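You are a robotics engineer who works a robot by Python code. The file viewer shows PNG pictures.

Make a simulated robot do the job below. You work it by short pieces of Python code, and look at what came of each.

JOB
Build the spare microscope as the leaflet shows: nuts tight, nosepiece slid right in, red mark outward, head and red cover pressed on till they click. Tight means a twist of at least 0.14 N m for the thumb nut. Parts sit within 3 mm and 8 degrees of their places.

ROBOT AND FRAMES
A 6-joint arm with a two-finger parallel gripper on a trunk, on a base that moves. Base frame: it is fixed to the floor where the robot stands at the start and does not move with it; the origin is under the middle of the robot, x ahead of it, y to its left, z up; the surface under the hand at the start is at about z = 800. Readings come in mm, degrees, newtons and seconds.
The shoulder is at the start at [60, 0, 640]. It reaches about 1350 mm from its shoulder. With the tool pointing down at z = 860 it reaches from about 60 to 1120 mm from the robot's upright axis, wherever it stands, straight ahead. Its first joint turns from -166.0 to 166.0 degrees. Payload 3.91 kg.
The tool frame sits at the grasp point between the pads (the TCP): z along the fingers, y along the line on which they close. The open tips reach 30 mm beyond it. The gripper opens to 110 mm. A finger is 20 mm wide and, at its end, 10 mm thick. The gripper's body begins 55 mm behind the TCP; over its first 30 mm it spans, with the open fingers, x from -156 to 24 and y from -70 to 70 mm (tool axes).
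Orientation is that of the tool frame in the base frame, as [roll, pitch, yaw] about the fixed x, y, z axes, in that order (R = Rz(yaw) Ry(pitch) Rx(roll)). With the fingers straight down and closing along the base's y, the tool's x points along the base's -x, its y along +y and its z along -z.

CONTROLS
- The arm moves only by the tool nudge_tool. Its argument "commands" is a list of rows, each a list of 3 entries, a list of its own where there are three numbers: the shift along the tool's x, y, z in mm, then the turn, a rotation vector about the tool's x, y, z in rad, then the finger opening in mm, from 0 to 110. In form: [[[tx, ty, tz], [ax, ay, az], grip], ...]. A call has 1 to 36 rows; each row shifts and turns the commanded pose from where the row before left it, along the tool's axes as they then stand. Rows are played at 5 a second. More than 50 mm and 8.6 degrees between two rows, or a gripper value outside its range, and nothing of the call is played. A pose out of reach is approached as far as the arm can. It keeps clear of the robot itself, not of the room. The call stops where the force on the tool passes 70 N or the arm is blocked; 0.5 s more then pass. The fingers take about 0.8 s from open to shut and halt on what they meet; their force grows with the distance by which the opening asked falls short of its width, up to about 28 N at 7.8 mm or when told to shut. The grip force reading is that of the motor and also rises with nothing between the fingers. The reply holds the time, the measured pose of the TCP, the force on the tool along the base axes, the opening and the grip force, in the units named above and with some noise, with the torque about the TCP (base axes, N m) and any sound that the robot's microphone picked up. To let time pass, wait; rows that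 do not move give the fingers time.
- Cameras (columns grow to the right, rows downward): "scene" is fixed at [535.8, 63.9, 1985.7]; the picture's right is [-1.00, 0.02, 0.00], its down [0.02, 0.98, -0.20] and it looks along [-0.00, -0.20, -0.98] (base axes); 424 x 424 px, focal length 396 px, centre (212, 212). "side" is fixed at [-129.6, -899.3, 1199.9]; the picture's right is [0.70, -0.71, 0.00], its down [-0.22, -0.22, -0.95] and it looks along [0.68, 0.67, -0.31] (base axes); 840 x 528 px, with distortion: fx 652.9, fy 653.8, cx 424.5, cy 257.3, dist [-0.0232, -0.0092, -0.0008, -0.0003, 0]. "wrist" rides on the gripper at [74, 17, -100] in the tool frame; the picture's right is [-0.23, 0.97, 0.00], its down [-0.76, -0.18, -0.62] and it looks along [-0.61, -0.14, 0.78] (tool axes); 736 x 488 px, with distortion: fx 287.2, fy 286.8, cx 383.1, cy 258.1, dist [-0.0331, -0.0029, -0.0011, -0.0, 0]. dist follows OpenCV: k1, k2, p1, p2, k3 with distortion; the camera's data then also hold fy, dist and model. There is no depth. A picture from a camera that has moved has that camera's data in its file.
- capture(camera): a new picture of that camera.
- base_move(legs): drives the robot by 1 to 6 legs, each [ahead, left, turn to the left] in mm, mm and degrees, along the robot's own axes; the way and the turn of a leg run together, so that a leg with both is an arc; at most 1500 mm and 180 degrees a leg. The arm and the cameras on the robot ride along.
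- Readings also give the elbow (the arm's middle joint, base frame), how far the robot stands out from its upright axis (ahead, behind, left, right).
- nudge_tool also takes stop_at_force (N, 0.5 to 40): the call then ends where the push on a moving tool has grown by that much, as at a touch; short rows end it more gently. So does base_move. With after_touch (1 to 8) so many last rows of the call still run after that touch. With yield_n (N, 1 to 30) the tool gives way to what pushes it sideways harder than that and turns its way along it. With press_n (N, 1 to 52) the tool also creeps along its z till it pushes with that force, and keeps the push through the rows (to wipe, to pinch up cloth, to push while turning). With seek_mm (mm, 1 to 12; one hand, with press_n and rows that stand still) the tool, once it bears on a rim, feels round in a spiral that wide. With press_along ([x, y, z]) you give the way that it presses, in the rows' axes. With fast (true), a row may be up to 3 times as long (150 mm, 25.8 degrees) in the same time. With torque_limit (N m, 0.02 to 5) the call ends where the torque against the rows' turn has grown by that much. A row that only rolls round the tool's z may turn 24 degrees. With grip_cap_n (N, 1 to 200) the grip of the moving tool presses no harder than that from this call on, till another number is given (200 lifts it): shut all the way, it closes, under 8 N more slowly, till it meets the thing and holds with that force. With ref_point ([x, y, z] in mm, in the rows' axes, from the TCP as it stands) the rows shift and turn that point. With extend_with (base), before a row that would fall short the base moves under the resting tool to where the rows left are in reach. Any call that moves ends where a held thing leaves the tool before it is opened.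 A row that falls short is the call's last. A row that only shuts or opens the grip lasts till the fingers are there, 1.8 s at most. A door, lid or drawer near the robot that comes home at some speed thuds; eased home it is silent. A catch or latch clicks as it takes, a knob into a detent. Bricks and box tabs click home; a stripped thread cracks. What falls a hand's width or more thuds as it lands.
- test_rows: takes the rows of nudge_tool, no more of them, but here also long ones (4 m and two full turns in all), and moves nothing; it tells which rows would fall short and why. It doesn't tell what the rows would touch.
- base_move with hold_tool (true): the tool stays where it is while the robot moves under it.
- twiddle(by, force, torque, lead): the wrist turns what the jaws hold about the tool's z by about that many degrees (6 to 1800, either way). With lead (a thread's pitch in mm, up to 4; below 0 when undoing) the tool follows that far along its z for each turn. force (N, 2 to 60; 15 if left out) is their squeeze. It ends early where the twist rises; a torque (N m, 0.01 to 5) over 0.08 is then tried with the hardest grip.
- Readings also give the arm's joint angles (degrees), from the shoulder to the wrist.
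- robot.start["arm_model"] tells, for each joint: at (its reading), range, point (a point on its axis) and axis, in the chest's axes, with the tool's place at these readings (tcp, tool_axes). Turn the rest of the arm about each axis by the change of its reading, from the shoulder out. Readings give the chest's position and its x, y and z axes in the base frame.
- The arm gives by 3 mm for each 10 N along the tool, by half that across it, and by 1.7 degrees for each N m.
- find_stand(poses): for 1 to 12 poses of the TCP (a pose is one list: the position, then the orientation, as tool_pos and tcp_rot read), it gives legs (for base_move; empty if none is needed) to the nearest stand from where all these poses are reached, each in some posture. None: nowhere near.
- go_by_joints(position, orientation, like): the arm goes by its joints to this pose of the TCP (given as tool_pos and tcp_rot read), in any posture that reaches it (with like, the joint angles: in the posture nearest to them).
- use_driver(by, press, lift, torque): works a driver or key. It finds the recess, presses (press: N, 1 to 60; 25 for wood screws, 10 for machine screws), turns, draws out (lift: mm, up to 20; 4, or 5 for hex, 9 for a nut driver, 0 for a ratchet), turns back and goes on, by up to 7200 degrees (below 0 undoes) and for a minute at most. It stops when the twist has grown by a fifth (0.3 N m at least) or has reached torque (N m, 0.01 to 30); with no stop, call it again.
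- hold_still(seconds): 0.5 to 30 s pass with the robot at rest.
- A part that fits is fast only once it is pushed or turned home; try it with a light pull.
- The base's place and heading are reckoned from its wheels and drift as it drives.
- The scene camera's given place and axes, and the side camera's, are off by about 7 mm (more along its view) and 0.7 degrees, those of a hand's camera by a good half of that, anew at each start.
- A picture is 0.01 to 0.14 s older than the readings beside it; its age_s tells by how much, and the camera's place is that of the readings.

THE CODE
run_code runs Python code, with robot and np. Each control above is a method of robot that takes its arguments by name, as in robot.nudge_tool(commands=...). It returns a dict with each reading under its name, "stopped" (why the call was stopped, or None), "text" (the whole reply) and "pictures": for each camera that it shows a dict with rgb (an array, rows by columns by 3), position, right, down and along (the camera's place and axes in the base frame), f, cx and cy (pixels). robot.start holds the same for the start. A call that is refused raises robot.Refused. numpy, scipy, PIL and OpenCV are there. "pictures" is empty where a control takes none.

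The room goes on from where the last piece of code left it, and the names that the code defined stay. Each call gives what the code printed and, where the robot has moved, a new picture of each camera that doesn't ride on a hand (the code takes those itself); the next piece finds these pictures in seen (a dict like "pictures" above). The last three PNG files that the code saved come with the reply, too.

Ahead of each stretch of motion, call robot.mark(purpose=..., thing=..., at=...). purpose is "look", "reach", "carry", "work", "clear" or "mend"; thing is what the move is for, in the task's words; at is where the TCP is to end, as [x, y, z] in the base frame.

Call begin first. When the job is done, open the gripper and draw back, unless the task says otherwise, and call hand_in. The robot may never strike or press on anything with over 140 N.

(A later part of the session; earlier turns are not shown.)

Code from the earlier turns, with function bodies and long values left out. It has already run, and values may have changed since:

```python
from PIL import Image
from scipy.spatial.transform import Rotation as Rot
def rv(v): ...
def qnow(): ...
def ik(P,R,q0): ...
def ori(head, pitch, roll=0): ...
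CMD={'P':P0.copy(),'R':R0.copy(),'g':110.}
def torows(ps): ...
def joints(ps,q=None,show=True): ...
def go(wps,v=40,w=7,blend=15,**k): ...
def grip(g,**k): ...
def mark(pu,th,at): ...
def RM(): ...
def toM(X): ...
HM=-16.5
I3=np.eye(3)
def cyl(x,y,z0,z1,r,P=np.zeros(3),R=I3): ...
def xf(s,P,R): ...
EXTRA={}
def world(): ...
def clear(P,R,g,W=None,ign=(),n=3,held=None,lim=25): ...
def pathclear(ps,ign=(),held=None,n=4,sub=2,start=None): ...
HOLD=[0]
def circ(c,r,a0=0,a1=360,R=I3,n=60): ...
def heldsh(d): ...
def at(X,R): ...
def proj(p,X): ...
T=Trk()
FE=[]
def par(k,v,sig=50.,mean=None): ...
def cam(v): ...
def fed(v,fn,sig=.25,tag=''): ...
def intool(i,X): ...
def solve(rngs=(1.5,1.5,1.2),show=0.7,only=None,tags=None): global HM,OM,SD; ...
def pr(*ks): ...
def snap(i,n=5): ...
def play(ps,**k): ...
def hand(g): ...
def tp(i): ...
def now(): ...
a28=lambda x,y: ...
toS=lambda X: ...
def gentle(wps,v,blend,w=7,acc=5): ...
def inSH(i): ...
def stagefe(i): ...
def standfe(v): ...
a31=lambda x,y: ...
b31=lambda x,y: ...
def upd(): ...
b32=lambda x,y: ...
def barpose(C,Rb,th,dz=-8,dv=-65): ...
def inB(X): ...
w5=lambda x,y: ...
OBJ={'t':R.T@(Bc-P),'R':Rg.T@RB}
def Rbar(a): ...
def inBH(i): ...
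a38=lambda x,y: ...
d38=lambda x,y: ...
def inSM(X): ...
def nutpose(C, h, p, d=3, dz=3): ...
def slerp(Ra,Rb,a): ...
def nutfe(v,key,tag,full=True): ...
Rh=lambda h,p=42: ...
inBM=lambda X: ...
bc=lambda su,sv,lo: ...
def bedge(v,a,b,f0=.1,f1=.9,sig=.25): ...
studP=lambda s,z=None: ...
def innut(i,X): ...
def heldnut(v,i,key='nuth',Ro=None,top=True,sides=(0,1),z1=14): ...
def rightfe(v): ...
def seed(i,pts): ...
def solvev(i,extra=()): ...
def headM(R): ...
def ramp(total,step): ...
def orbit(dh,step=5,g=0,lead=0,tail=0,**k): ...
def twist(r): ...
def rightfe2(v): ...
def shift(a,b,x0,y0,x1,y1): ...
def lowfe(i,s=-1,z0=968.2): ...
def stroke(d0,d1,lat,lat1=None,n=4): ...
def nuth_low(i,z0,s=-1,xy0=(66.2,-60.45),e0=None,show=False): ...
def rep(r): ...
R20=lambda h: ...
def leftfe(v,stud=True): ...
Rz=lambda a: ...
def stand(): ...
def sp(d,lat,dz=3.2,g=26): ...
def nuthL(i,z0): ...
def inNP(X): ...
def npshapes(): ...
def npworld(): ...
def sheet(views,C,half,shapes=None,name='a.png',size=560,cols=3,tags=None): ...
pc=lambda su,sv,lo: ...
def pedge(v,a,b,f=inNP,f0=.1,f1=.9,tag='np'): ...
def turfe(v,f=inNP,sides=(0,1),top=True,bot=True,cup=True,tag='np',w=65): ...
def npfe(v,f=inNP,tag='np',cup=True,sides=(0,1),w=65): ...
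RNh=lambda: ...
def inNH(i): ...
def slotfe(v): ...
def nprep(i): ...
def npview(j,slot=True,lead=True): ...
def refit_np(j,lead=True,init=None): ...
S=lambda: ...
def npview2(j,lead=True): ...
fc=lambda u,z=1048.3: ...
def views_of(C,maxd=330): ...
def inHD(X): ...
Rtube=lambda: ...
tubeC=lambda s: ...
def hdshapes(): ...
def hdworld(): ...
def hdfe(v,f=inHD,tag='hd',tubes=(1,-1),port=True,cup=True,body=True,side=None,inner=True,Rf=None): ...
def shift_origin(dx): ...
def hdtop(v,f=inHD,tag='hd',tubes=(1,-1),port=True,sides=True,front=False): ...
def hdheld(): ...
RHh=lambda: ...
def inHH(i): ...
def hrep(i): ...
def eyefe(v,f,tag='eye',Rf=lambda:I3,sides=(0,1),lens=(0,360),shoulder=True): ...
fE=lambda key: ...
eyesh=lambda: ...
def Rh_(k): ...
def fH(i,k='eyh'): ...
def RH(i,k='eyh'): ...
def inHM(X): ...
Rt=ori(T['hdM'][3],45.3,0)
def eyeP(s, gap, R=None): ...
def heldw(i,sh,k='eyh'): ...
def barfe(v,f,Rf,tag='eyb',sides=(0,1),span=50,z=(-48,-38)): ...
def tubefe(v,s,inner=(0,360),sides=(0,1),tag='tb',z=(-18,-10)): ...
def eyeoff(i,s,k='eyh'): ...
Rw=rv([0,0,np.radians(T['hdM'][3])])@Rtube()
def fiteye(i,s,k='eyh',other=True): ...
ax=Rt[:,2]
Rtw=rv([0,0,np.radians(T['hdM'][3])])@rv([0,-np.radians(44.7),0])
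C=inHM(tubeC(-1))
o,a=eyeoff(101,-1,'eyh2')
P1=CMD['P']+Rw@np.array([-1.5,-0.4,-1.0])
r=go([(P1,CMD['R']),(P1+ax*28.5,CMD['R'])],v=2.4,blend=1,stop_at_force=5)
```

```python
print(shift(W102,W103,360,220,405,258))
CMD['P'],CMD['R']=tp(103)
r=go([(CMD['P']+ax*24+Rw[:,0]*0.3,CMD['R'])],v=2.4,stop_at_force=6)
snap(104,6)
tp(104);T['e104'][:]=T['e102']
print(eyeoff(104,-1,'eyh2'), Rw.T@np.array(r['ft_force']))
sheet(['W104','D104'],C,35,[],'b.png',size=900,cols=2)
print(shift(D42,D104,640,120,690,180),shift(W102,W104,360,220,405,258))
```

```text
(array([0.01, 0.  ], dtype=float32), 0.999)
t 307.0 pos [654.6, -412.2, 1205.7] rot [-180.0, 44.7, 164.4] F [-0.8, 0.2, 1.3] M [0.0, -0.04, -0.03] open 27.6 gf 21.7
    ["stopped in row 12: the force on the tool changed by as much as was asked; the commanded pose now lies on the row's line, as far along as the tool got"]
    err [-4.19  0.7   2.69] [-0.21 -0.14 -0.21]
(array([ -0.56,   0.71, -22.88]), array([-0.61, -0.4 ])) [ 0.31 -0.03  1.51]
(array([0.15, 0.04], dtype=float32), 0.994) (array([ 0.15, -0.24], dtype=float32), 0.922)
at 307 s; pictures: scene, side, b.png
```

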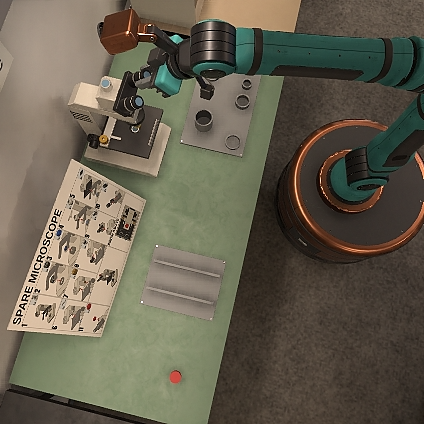

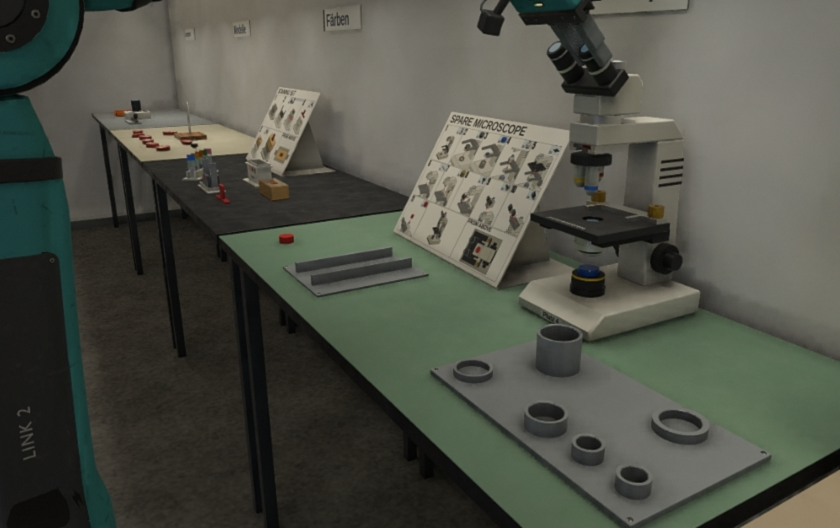

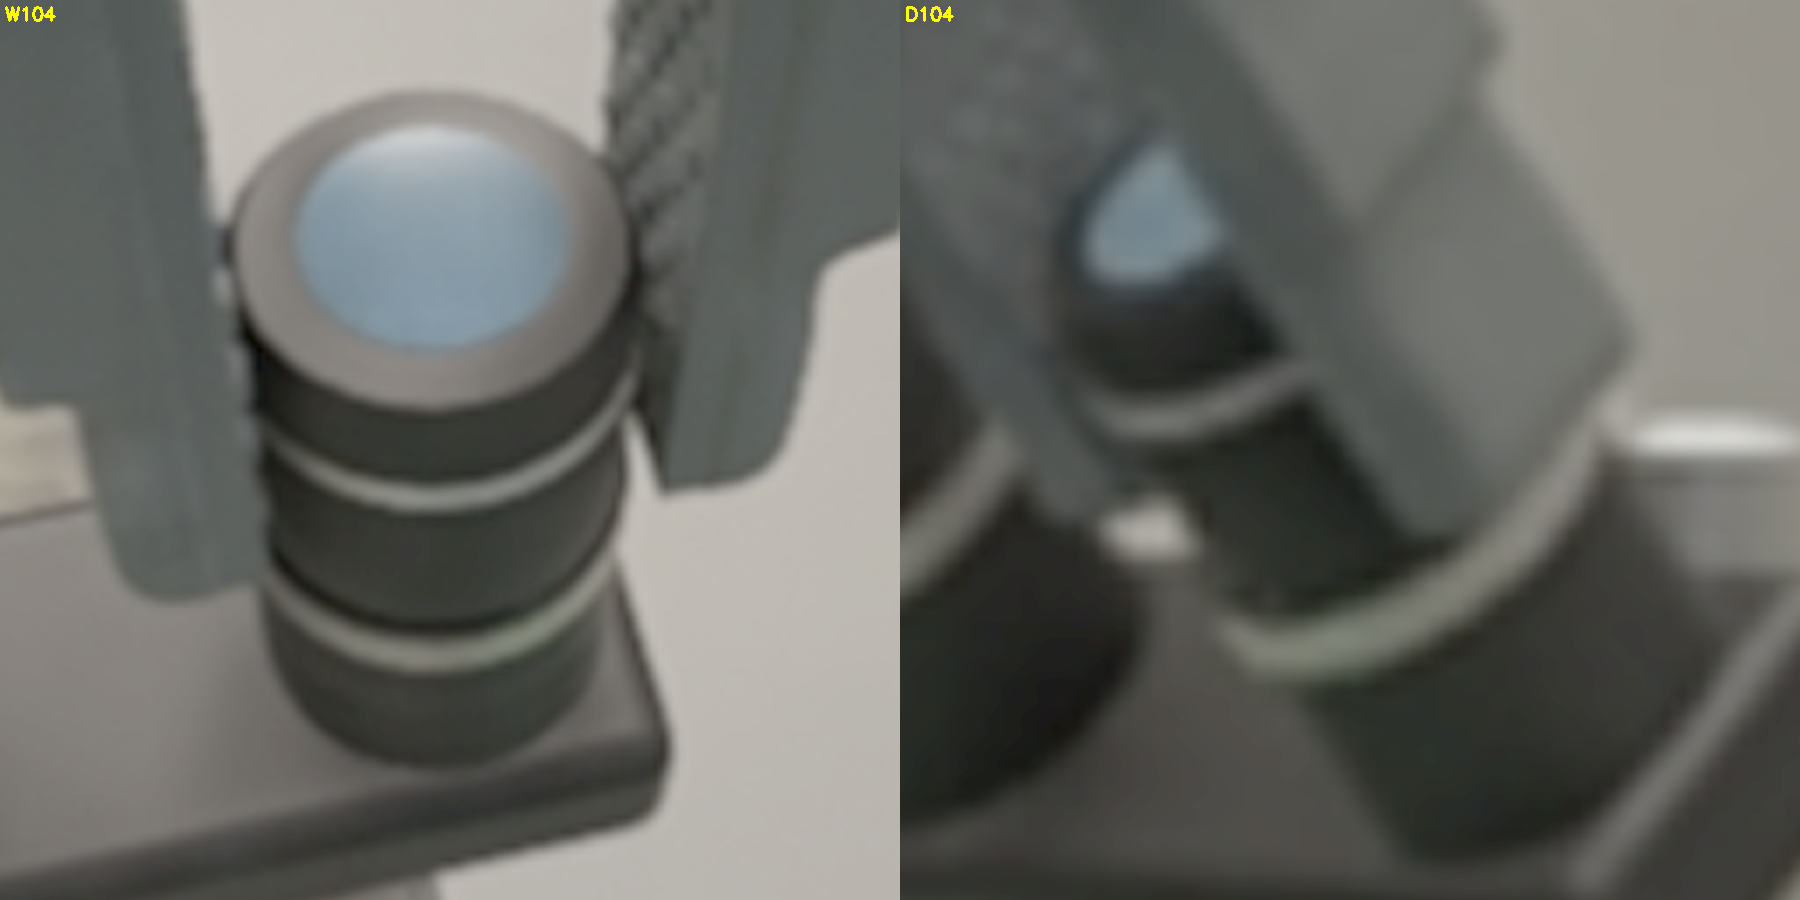

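```python
CMD['P'],CMD['R']=tp(104)
for k,s in eyesh().items(): EXTRA['eR_'+k]=xf(s,inHM(tubeC(-1))+Rtw[:,2]*28.06,Rtw)
print(T['cover'],toM(T['cover']),list(world().keys()))
cv_=T['cover']
sheet(['S104','D104'],cv_,50,[cyl(cv_[0],cv_[1],800.8,815,16)],'a.png',size=800,cols=2)
Pp=inHM((T['hdQ'][0],0,T['hdQ'][1]));print(Pp)
for p in (90,85,80,75):
  for h in (0,15):
    R=Rh(h,p);P=Pp+[0,0,-4]-R[:,2]*24
    q,e=ik(P,R,qnow());print(p,h,q.round(0),round(e,1),clear(P,R,34,n=4,lim=60))
for p in (90,80):
  for h in (HM,15,30,44):
    R=ori(h,p,0);P=np.array([*cv_[:2],808])-R[:,2]*24
    q,e=ik(P,R,qnow());print(p,h,q.round(0),round(e,1),clear(P,R,50,n=4,lim=80))
Image.fromarray(W104['rgb']).save('b.png')
```

```text
[631.49 284.47 814.24] [-282.21  630.05  814.24] ['base', 'toe', 'ringL', 'ringC', 'link', 'forkL', 'forkR', 'cross', 'column', 'arm', 'ringH', 'studL', 'studR', 'knob', 'knob2', 'wall', 'leaflet', 'railL', 'railR', 'table', 'tray', 'cupA', 'cupB', 'npcup', 'lensM', 'filtM', 'cM1', 'cM2', 'tray2', 'supL', 'supR', 'stageM', 'Mh_bar', 'Mh_p1', 'Mh_p2', 'nutR', 'nutL', 'Nh_plate', 'Nh_neck', 'Nh_tur', 'Nh_obj', 'hcup', 'Hh_body', 'Hh_port', 'Hh_tL', 'Hh_tR', 'Hh_blk', 'Hh_spig', 'eL_eb', 'eL_ebar', 'eR_eb', 'eR_ebar']
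[ 752.8  -406.34 1184.4 ]
90 0 [  2.  28.  37.   0. 115.  14.] 0.0 [(4.5, 'tip+', 'Hh_port'), (5.2, 'tip-', 'Hh_port'), (6.7, 'clens', 'wall'), (8.9, 'tip+', 'Hh_body')]
90 15 [  2.  28.  37.   0. 115.  -1.] 0.0 [(4.7, 'tip+', 'Hh_port'), (5.0, 'tip-', 'Hh_port'), (8.9, 'tip+', 'Hh_body'), (8.9, 'tip-', 'Hh_body')]
85 0 [  2.  25.  43.  -1. 108.  14.] 0.0 [(4.5, 'tip+', 'Hh_port'), (5.2, 'tip-', 'Hh_port'), (8.0, 'tip+', 'Hh_body'), (8.0, 'tip-', 'Hh_body')]
85 15 [  2.  25.  43.   0. 107.  -1.] 0.0 [(4.7, 'tip+', 'Hh_port'), (5.0, 'tip-', 'Hh_port'), (8.0, 'tip+', 'Hh_body'), (8.0, 'tip-', 'Hh_body')]
80 0 [  2.  22.  48.  -2. 101.  14.] 0.0 [(4.5, 'tip+', 'Hh_port'), (5.2, 'tip-', 'Hh_port'), (7.3, 'tip+', 'Hh_body'), (7.3, 'tip-', 'Hh_body')]
80 15 [  2.  22.  48.   0. 100.  -1.] 0.0 [(4.7, 'tip+', 'Hh_port'), (5.0, 'tip-', 'Hh_port'), (7.3, 'tip+', 'Hh_body'), (7.3, 'tip-', 'Hh_body')]
75 0 [ 1. 19. 52. -4. 94. 14.] 0.0 [(4.5, 'tip+', 'Hh_port'), (5.2, 'tip-', 'Hh_port'), (6.5, 'tip+', 'Hh_body'), (6.5, 'tip-', 'Hh_body')]
75 15 [ 2. 19. 53.  1. 93. -1.] 0.0 [(4.7, 'tip+', 'Hh_port'), (5.0, 'tip-', 'Hh_port'), (6.5, 'tip+', 'Hh_body'), (6.5, 'tip-', 'Hh_body')]
90 -16.046053776937903 [-44.  37.  62.   0.  81.  60.] 0.0 [(1.0, 'tip+', 'table'), (1.0, 'tip-', 'table'), (29.0, 'fin+', 'table'), (29.0, 'fin-', 'table')]
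90 15 [-44.  37.  62.   0.  81.  29.] 0.0 [(1.0, 'tip+', 'table'), (1.0, 'tip-', 'table'), (29.0, 'fin+', 'table'), (29.0, 'fin-', 'table')]
90 30 [-44.  37.  62.   0.  81.  14.] 0.0 [(1.0, 'tip+', 'table'), (1.0, 'tip-', 'table'), (29.0, 'fin+', 'table'), (29.0, 'fin-', 'table')]
90 44 [-44.  37.  62.   0.  81.   0.] 0.0 [(1.0, 'tip+', 'table'), (1.0, 'tip-', 'table'), (29.0, 'fin+', 'table'), (29.0, 'fin-', 'table')]
80 -16.046053776937903 [-46.  35.  66.  -9.  74.  64.] 0.0 [(-0.6, 'tip+', 'table'), (-0.6, 'tip-', 'table'), (26.9, 'fin+', 'table'), (26.9, 'fin-', 'table')]
80 15 [-45.  34.  69.  -5.  69.  32.] 0.0 [(-0.6, 'tip+', 'table'), (-0.6, 'tip-', 'table'), (26.9, 'fin+', 'table'), (26.9, 'fin-', 'table')]
80 30 [-45.  33.  70.  -3.  67.  16.] 0.0 [(-0.6, 'tip+', 'table'), (-0.6, 'tip-', 'table'), (26.9, 'fin+', 'table'), (26.9, 'fin-', 'table')]
80 44 [-44.  33.  70.   0.  67.   0.] 0.0 [(-0.6, 'tip+', 'table'), (-0.6, 'tip-', 'table'), (26.9, 'fin+', 'table'), (26.9, 'fin-', 'table')]
at 307 s; pictures: a.png, b.png
```

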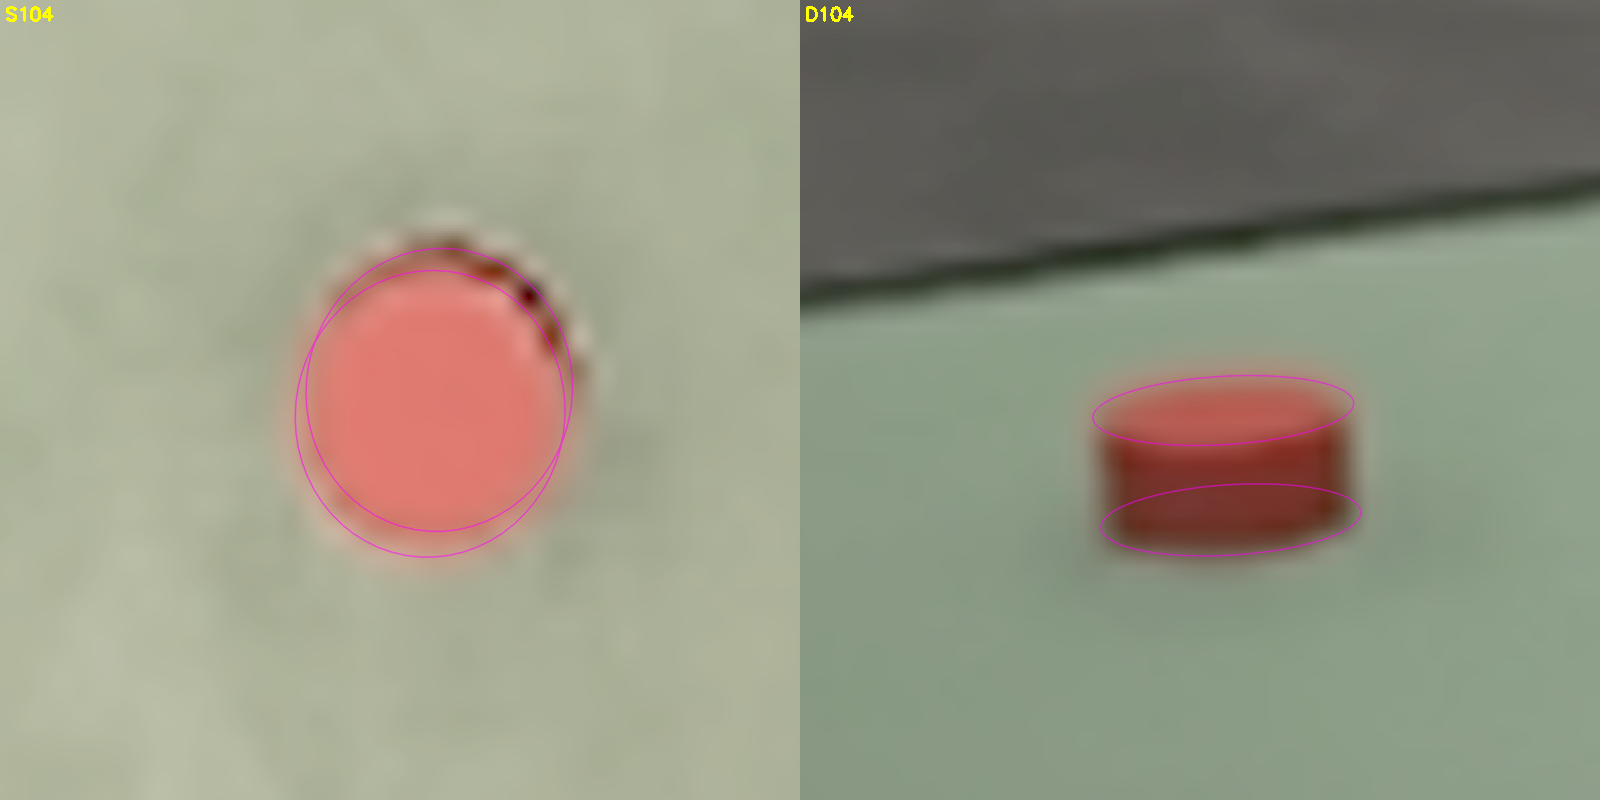

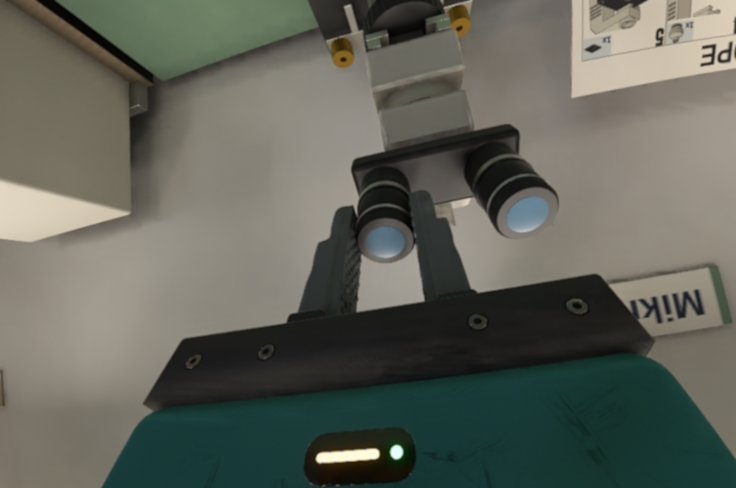

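```python
Rc=ori(38,80,0);Rp=Rh(15,80)
tipc=lambda X,R:np.array(X,float)-R[:,2]*30
# pad centre line crosses the cover's axis at z=809.5 ; tip centre at 804.3
Pc=np.array([*cv_[:2],809.5])-Rc[:,2]*(30-5.2/np.sin(np.radians(80)))
print(Pc,clear(Pp+[0,0,-4]-Rp[:,2]*24,Rp,34,ign=('Hh_port','Hh_body'),n=8,lim=60))
P0=CMD['P'].copy()
wps=[(P0-ax*45,CMD['R'],42),(P0-ax*70+RM()@[-22,25,-12],slerp(CMD['R'],Rc,0.03),42),(Pc+RM()@[8,-25,100],slerp(Rc,Rt,0.04),54),(Pc+[0,0,50],Rc,54),(Pc+[0,0,9],Rc,54)]
g0=CMD['g'];CMD['g']=42
ps=gentle(wps,44,25);print(len(ps));joints(ps)
HOLD[0]=0
print(pathclear(ps,n=8))
print(robot.test_rows(commands=torows(ps))['text'])
CMD['g']=g0
for p in ps: print(toM(p[0]).round(0),end=' ')
```

```text
[628.11 281.83 833.84] [(15.5, 'tip+', 'Hh_blk'), (24.4, 'tip+', 'Hh_tL'), (25.5, 'tip-', 'Hh_blk'), (29.0, 'tip+', 'eL_ebar'), (31.1, 'fin+', 'Hh_blk'), (31.8, 'copper', 'wall'), (32.3, 'fin+', 'Hh_tL'), (33.6, 'clens', 'wall')]
25
n 25 end [-45.  33.  69.  -1.  68.   7.] min [-45.  -6.  65. -16.  55.   7.] max [-0. 33. 87. -1. 74. 22.] step [4. 4. 4. 2. 2. 2.]
[(6.0, 'tip-', 'eR_eb', 1), (7.4, 'tip+', 'eR_eb', 0), (9.7, 'fin-', 'eR_eb', 0), (10.5, 'tip-', 'Hh_tR', 0), (10.6, 'fin+', 'eR_eb', 0), (10.6, 'tip+', 'table', 24), (10.6, 'tip-', 'table', 24), (10.8, 'tip+', 'Hh_tR', 0)]
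every row is in reach
[ -74.  -32. 1211.] [ -85.  -32. 1222.] [-106.  -27. 1237.] [-132.  -11. 1242.] [-147.   24. 1228.] [-156.   63. 1208.] [-164.  101. 1189.] [-173.  139. 1169.] [-182.  178. 1150.] [-190.  216. 1130.] [-199.  255. 1111.] [-207.  293. 1091.] [-216.  331. 1071.] [-225.  370. 1052.] [-233.  408. 1032.] [-242.  447. 1013.] [-251.  485.  993.] [-259.  523.  974.] [-268.  562.  954.] [-276.  598.  933.] [-282.  618.  901.] [-284.  626.  876.] [-285.  627.  854.] [-285.  627.  845.] [-285.  627.  843.]
at 307 s; pictures: scene, side
```

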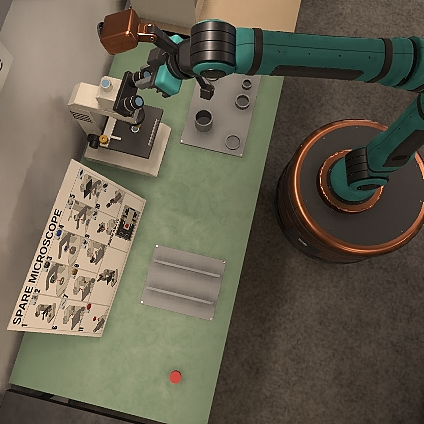

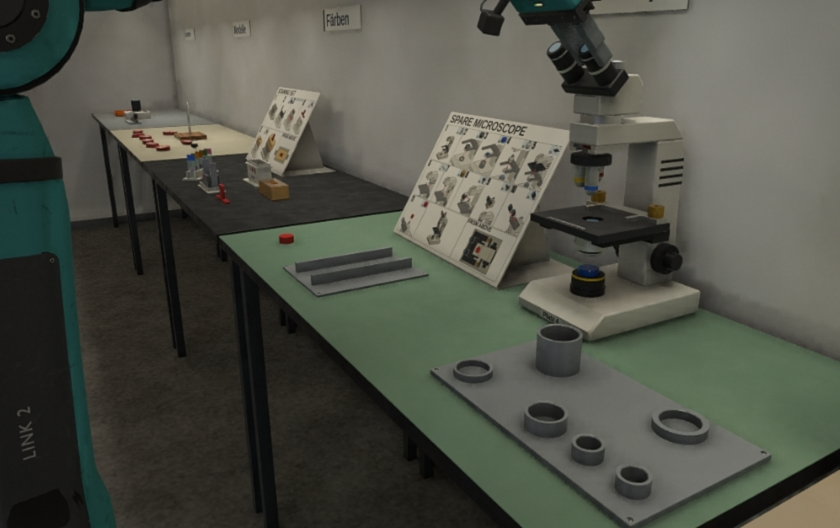

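```python
mark('clear','eyepiece',P0-ax*45)
grip(42)
mark('reach','red cover',Pc)
r=play(ps)
snap(105,6)
sheet(['W105','D105','S105'],cv_,50,[cyl(cv_[0],cv_[1],800.8,815,16)],'a.png')
sheet(['D105','S105'],inHM(tubeC(0)),70,[EXTRA['eL_eb'],EXTRA['eR_eb']],'b.png',size=800,cols=2)
```

```text
t 307.6 pos [655.3, -412.5, 1205.5] rot [-179.9, 44.5, 164.5] F [-0.5, -0.2, 0.4] M [0.01, -0.02, -0.03] open 41.9 gf 0.1
    ['mean force: [-0.4, -0.2, 0.64]']
    err [-0.29 -1.04 -0.11] [-0.06  0.22  0.01]
t 313.9 pos [623.3, 278.3, 840.4] rot [-179.8, 9.9, -141.7] F [-0.1, 0.4, 0.1] M [0.01, 0.01, 0.0] open 53.9 gf 0.1
    err [-4.06 -2.29 -2.04] [-0.22 -0.04  0.03]
at 314 s; pictures: scene, side, a.png, b.png
```

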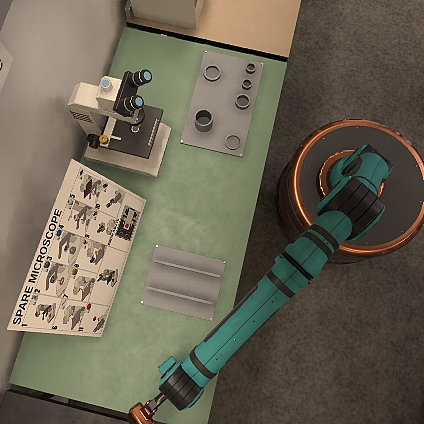

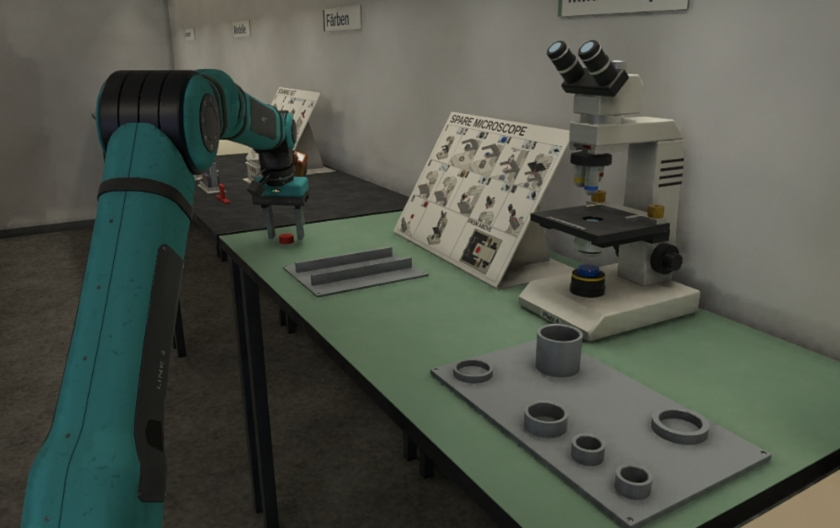

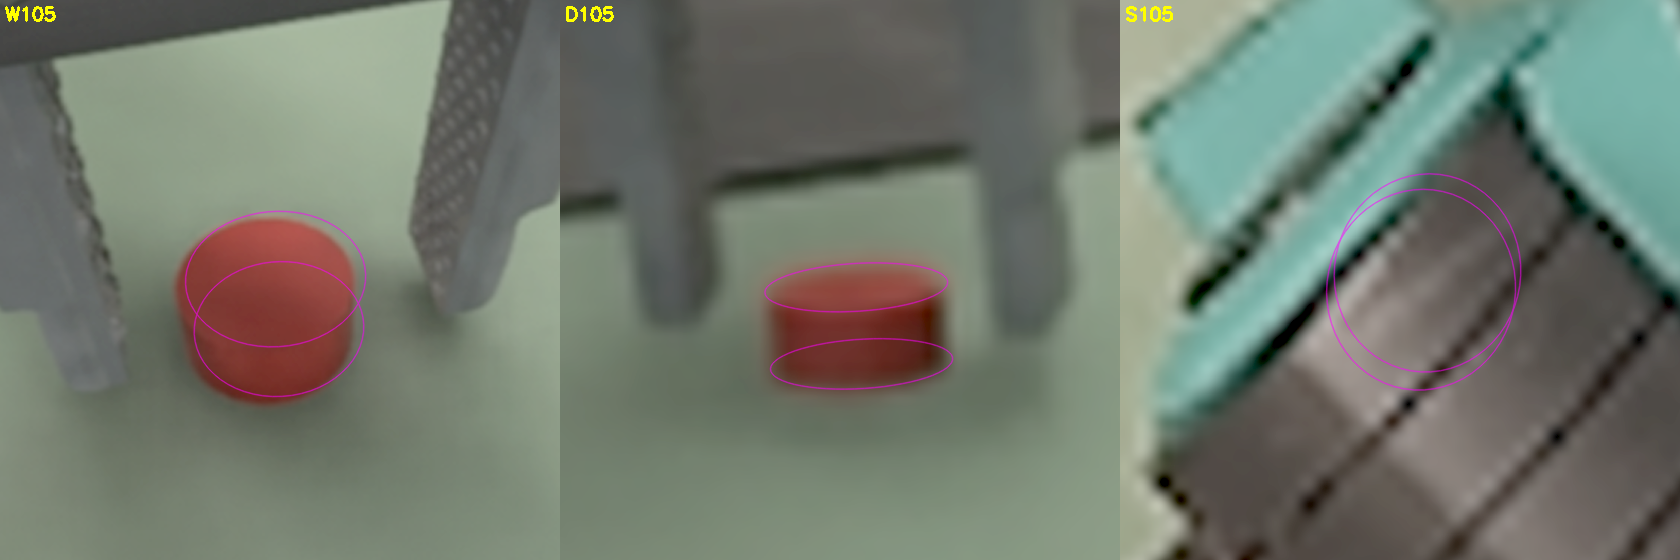

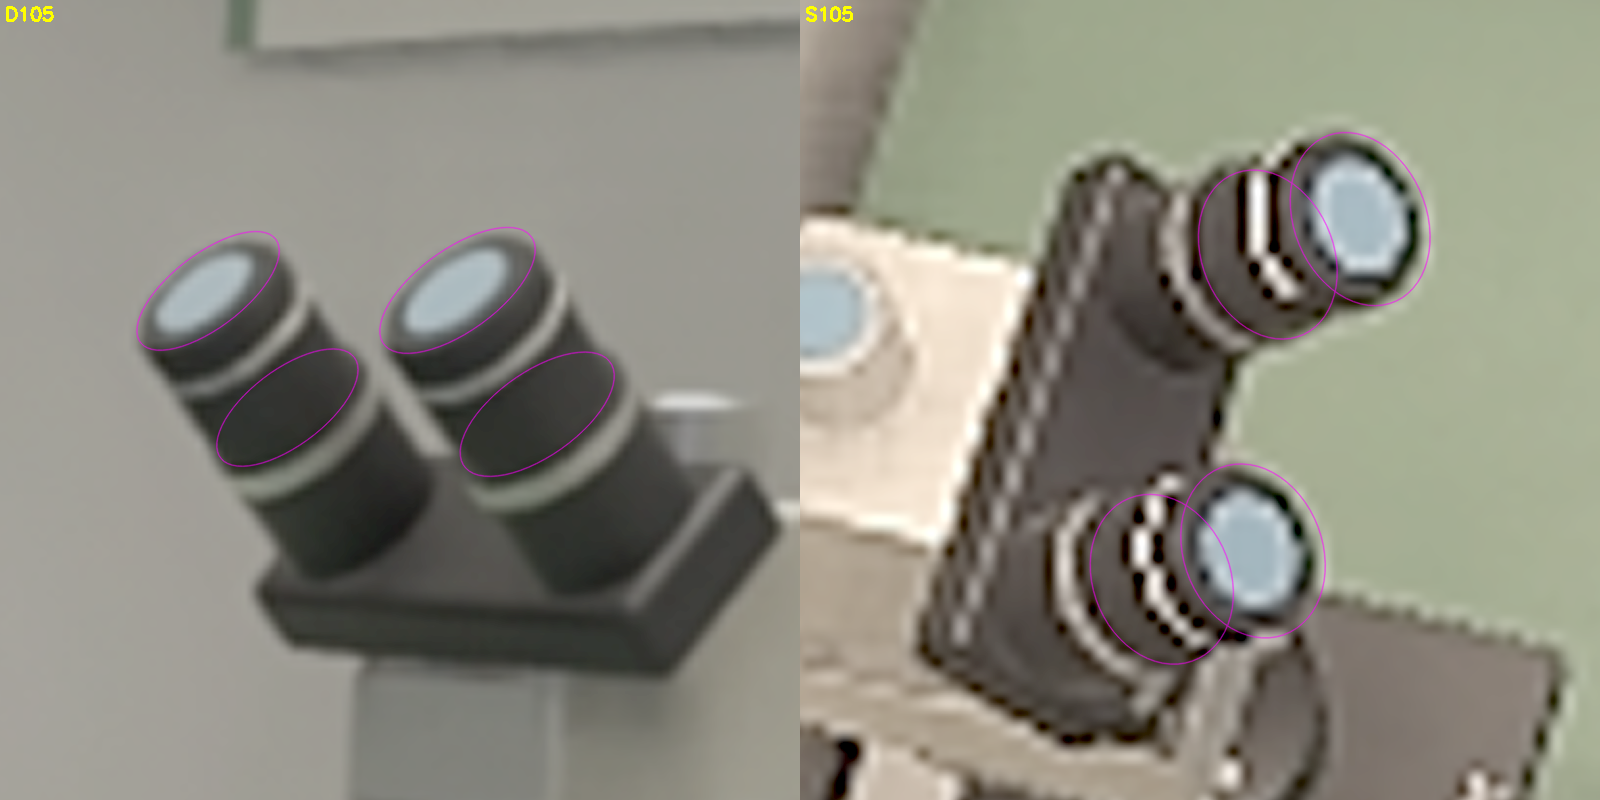

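```python
c=cam('W105');uv=proj(c,cv_)[0];print(uv)
par('cvP',[cv_[0]-2.2,cv_[1]+0.6,800.8],[4,4,0.8]);par('cvD',[16,14.5],[0.7,1])
def covfe(v,f,Rf=lambda:I3,tag='cv',top=100,bot=80):
    e=Rf().T@(cam(v)['position']-f((0,0,0)));a=np.degrees(np.arctan2(e[1],e[0]));d=lambda:T['cvD']
    if top: fed(v,lambda:f(circ((0,0,d()[1]),d()[0],a+180-top,a+180+top)),.15,tag=tag)
    if bot: fed(v,lambda:f(circ((0,0,0),d()[0],a-bot,a+bot)),.15,tag=tag)
covfe('W105',fE('cvP'),top=90,bot=75)
solve((3,2,1.5,1.2),only=['cvP','cvD'],tags='cv');pr('cvP','cvD')
sheet(['W105'],cv_-[0,0,7],25,None,'a.png',size=800,cols=1,tags='cv')
sheet(['W105'],cv_-[0,0,7],25,[],'b.png',size=800,cols=1)
P,R=tp(105);print(R.T@(T['cvP']+[0,0,8.7]-P),P)
sheet(['D105'],cv_,50,[xf(s,P,R) for k,s in hand(54).items() if k[:3] in('tip','fin')]+[cyl(*T['cvP'][:2],T['cvP'][2],T['cvP'][2]+T['cvD'][1],T['cvD'][0])],'c.png',size=800,cols=1)
```

```text
[384.98 222.62]
[]
cvP [629.05 285.37 800.76] +- [0.55 0.31 0.78]
cvD [15.67 14.67] +- [0.15 0.31]
[-1.66  1.54 32.53] [624.25 279.77 841.22]
at 314 s; pictures: a.png, b.png, c.png
```

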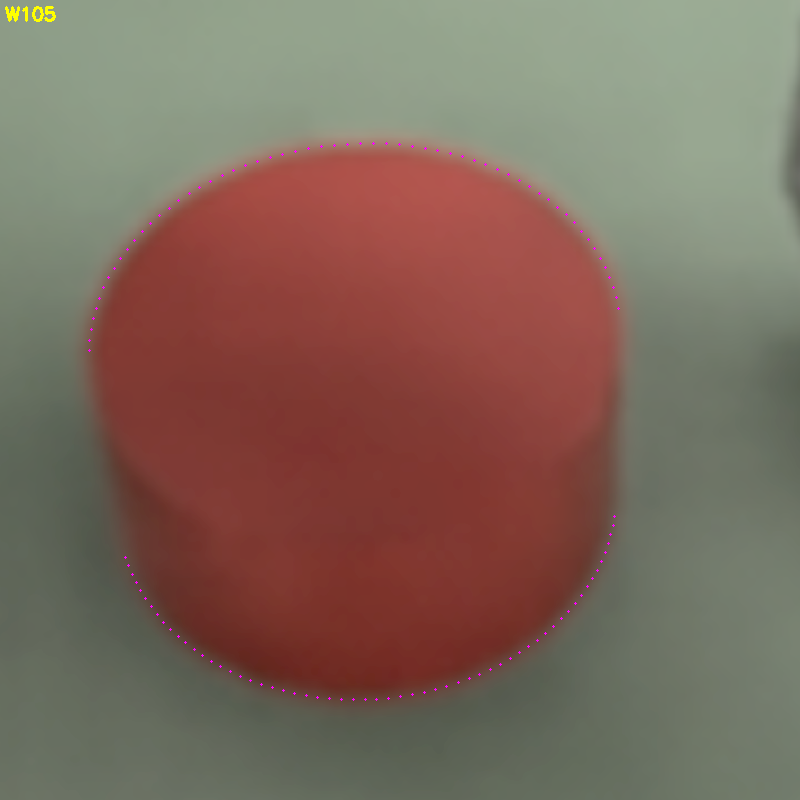

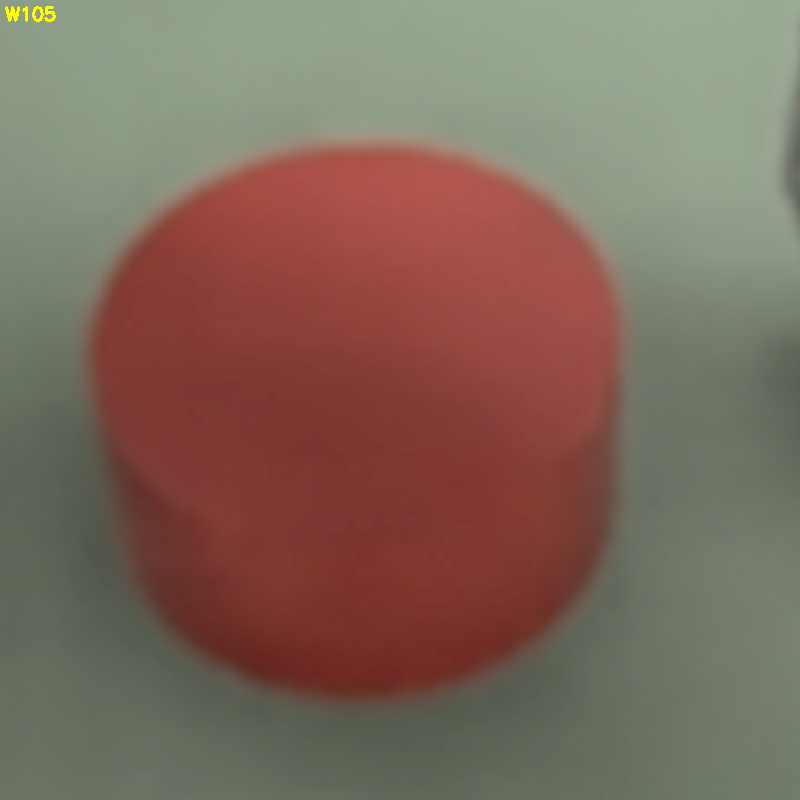

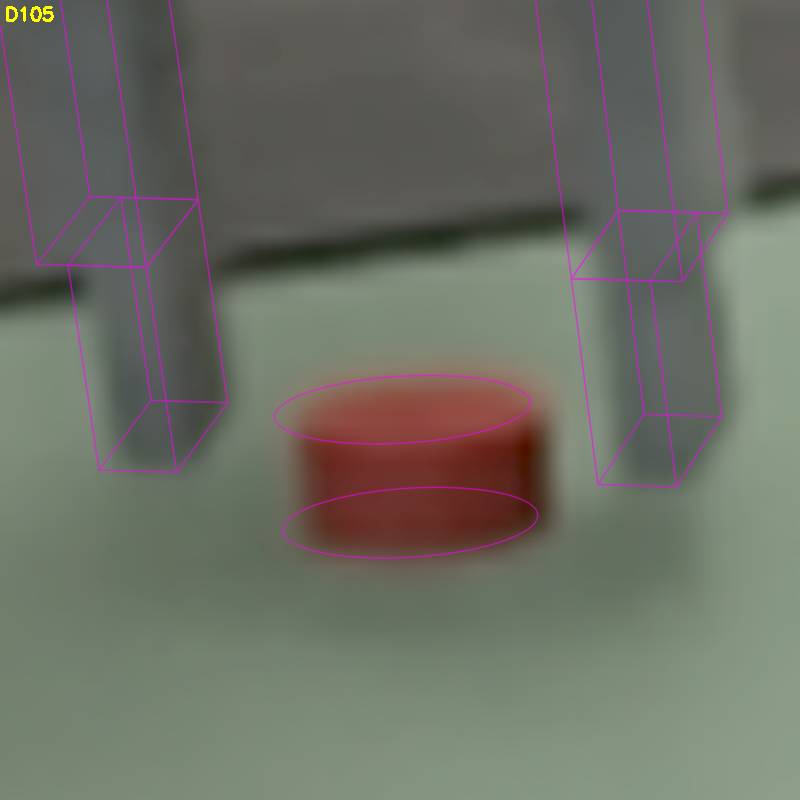

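```python
CMD['P'],CMD['R']=tp(105)
Pc=T['cvP']+[0,0,8.7]-Rc[:,2]*24.7
r=go([(Pc,Rc,42)],v=4,stop_at_force=4)
snap(106,5)
tp(106);covfe('W106',fE('cvP'),top=70,bot=75);solvev(106)
P,R=tp(106);print(R.T@(T['cvP']+[0,0,8.7]-P),P-Pc)
sheet(['W106'],cv_-[0,0,7],35,None,'a.png',size=800,cols=1,tags='cv')
```

```text
t 315.1 pos [627.0, 282.3, 832.7] rot [-179.8, 9.8, -141.7] F [0.6, 0.3, 1.1] M [0.02, -0.04, -0.01] open 41.5 gf 0.0
    err [ 2.1   0.8  -0.68] [-0.28  0.04  0.03]
[]
e106 [-0.26 -0.66  0.83 -0.   -0.   -0.  ] +- [0.15 0.1  0.2  0.12 0.12 0.12]
[ 1.53  0.91 24.46] [1.83 0.35 0.04]
at 315 s; pictures: scene, side, a.png
```

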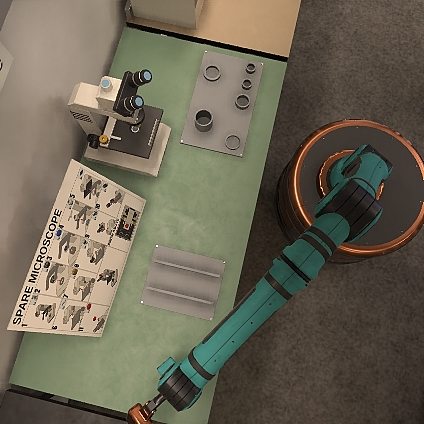

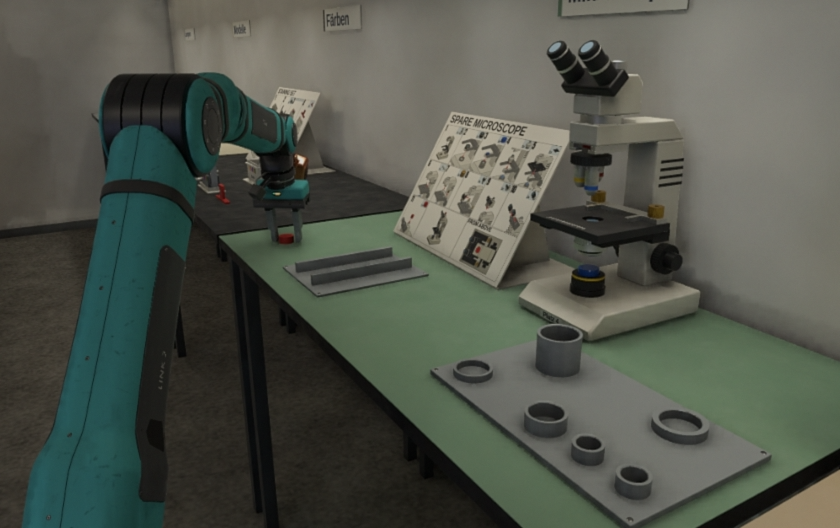

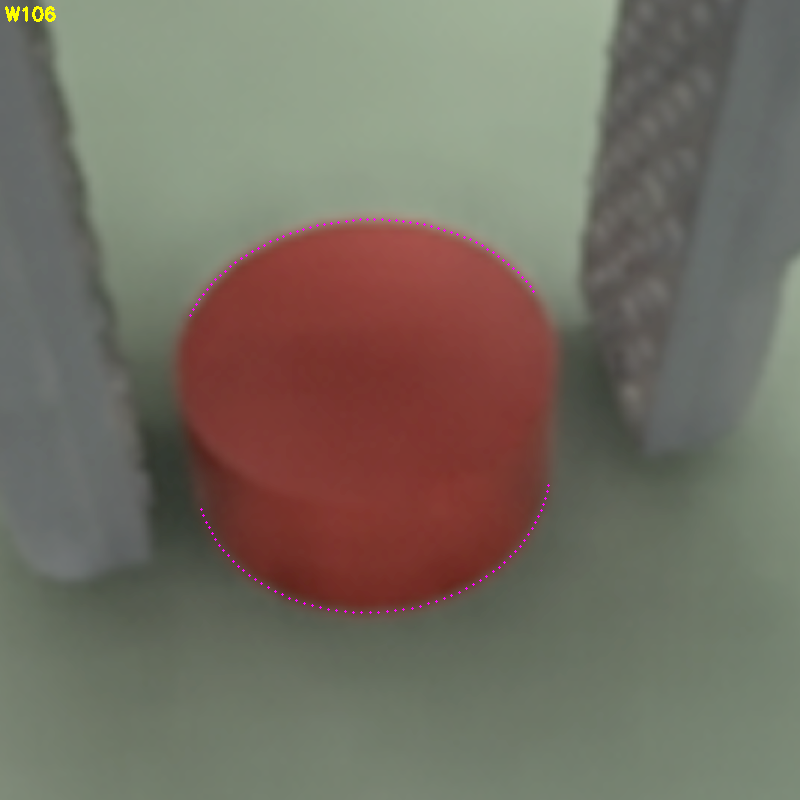

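```python
CMD['P'],CMD['R']=tp(106)
r=grip(0,grip_cap_n=26)
HOLD[0]=31
snap(107,6)
tp(107);T['e107'][:]=T['e106']
P,R=tp(107)
Rcv=R.T@rv([0,0,np.radians(38)])
par('cvh',[*(R.T@(T['cvP']-P)),0,0],[1.5,1.5,0.5,.7,.7])
Rcvh=lambda k='cvh':rv(np.radians([T[k][3],T[k][4],0]))@Rcv
def fC(i,k='cvh'): return (lambda X:intool(i,np.array(X,float)@Rcvh(k).T+T[k][:3]))
def RC(i,k='cvh'): return (lambda:tp(i)[1]@Rcvh(k))
covfe('W107',fC(107),RC(107),tag='cvh',top=50,bot=55)
solve((3,2,1.5,1.2),only=['cvh'],tags='cvh');pr('cvh')
sheet(['W107'],cv_-[0,0,7],35,None,'a.png',size=800,cols=1,tags='cv')
OBJ['t']=T['cvh'][:3].copy();OBJ['R']=Rcvh()
Rp=rv([0,0,np.radians(HM+15)])@Rcv.T
print(np.degrees(Rot.from_matrix(Rp@Rh(15,80).T).as_rotvec()))
covsh={'cov':cyl(0,0,0,14.7,15.7)}
P0=CMD['P'].copy();Pa=at(Pp+[0,0,8],Rp)
wps=[(P0+[0,0,40],CMD['R']),(P0+RM()@[10,-30,110],slerp(CMD['R'],Rp,0.05)),(Pa+RM()@[-70,150,25],slerp(Rp,CMD['R'],0.15)),(Pa+RM()@[-8,20,38],Rp),(Pa+[0,0,20],Rp),(Pa,Rp)]
ps=gentle(wps,36,30);print(len(ps));joints(ps)
print(pathclear(ps,held=heldsh(covsh),n=10))
for p in ps: print(toM(p[0]).round(0),end=' ')
print(robot.test_rows(commands=torows(ps))['text'])
```

```text
t 316.1 pos [627.8, 280.1, 832.8] rot [180.0, 9.9, -141.6] F [-0.4, 1.0, -0.6] M [-0.03, 0.0, -0.01] open 30.9 gf 27.6
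    ['mean force: [0.01, -0.08, 0.0]']
    err [ 1.05 -1.75 -0.63] [ 0.19 -0.03  0.07]
[]
cvh [ 2.98 -0.05 33.21  0.   -0.2 ] +- [0.19 0.1  0.28 0.63 0.56]
[0.06 0.13 0.11]
29
n 29 end [  3.  23.  43.   1. 104.  -2.] min [-45.  19.  34.  -1.  68.  -2.] max [  3.  32.  70.   1. 110.   7.] step [3. 2. 4. 0. 3. 1.]
[(2.2, 'cov', 'table', 0), (4.2, 'tip+', 'table', 0), (4.3, 'tip-', 'table', 0), (9.3, 'cov', 'Hh_port', 28), (12.5, 'tip+', 'Hh_port', 28), (12.5, 'tip-', 'Hh_port', 28)]
[-286.  628.  839.] [-286.  627.  853.] [-285.  625.  875.] [-282.  616.  900.] [-277.  602.  932.] [-267.  580.  956.] [-253.  553.  975.] [-239.  525.  993.] [-225.  498. 1012.] [-211.  471. 1031.] [-197.  443. 1049.] [-183.  416. 1068.] [-169.  389. 1087.] [-155.  361. 1106.] [-141.  334. 1124.] [-128.  306. 1143.] [-114.  279. 1162.] [-100.  252. 1180.] [ -86.  224. 1199.] [ -72.  197. 1218.] [ -58.  170. 1236.] [ -44.  141. 1250.] [ -28.  109. 1255.] [ -13.   77. 1258.] [   3.   44. 1261.] [  15.   18. 1258.] [  21.    4. 1245.] [  22.   -0. 1230.] [  23.   -1. 1226.] every row is in reach
at 316 s; pictures: scene, side, a.png
```

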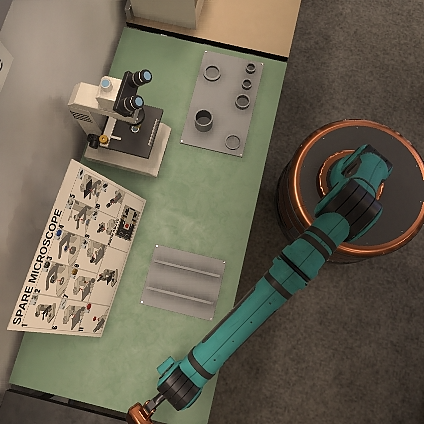

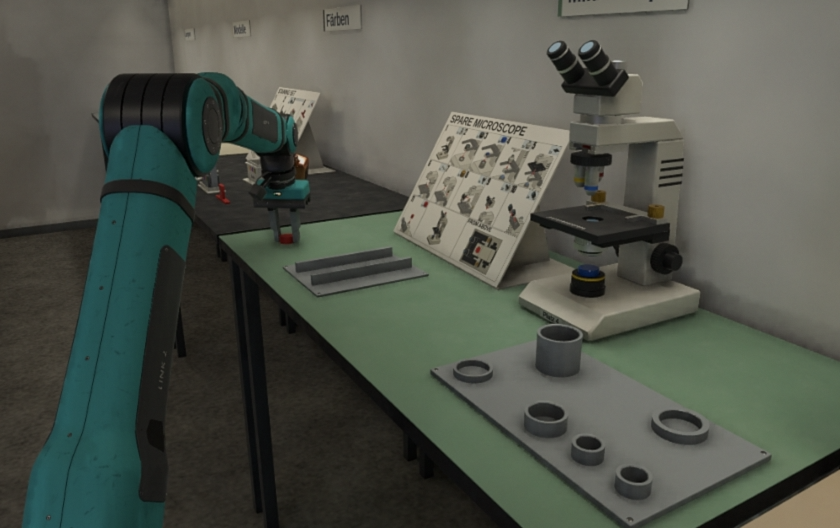

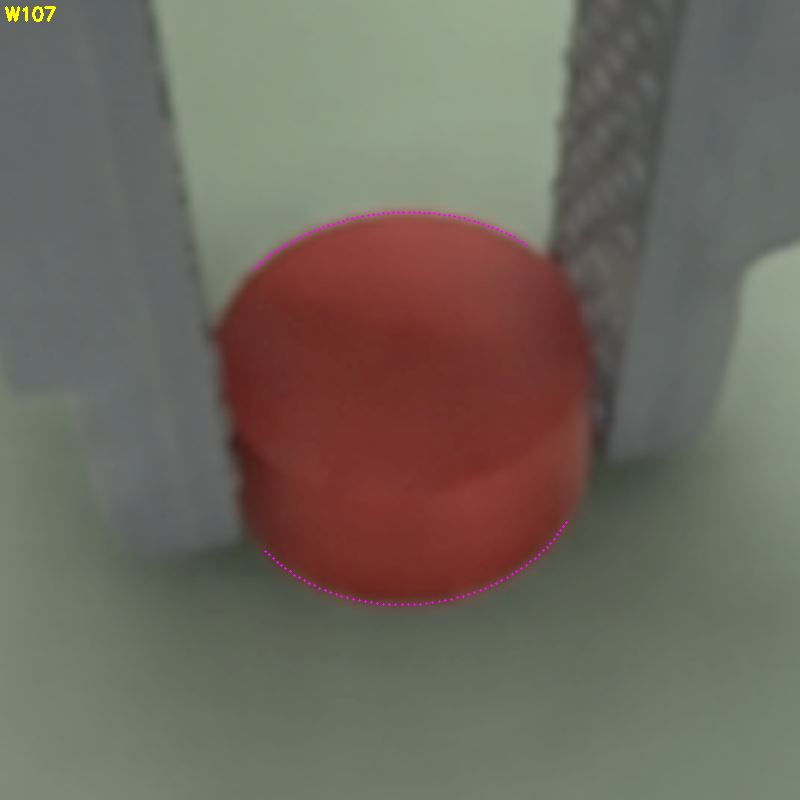

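```python
mark('carry','red cover',at(Pp-[0,0,11],Rp))
r=play(ps)
snap(108,6)
tp(108)
def covw(i): return [xf(covsh['cov'],fC(i)((0,0,0)),RC(i)())]
portsh=[cyl(Pp[0],Pp[1],Pp[2]-17.5,Pp[2],12.16)]
sheet(['W108','D108','S108'],Pp+[0,0,5],40,covw(108)+portsh,'a.png')
sheet(['W108','D108'],Pp+[0,0,5],35,[],'b.png',size=900,cols=2)
```

```text
t 323.2 pos [750.8, -408.7, 1223.4] rot [179.6, 9.7, 179.1] F [-0.7, 0.4, -0.6] M [0.02, -0.04, 0.02] open 30.9 gf 27.8
    err [-1.31 -1.69 -1.83] [ 0.34  0.16 -0.13]
at 323 s; pictures: scene, side, a.png, b.png
```

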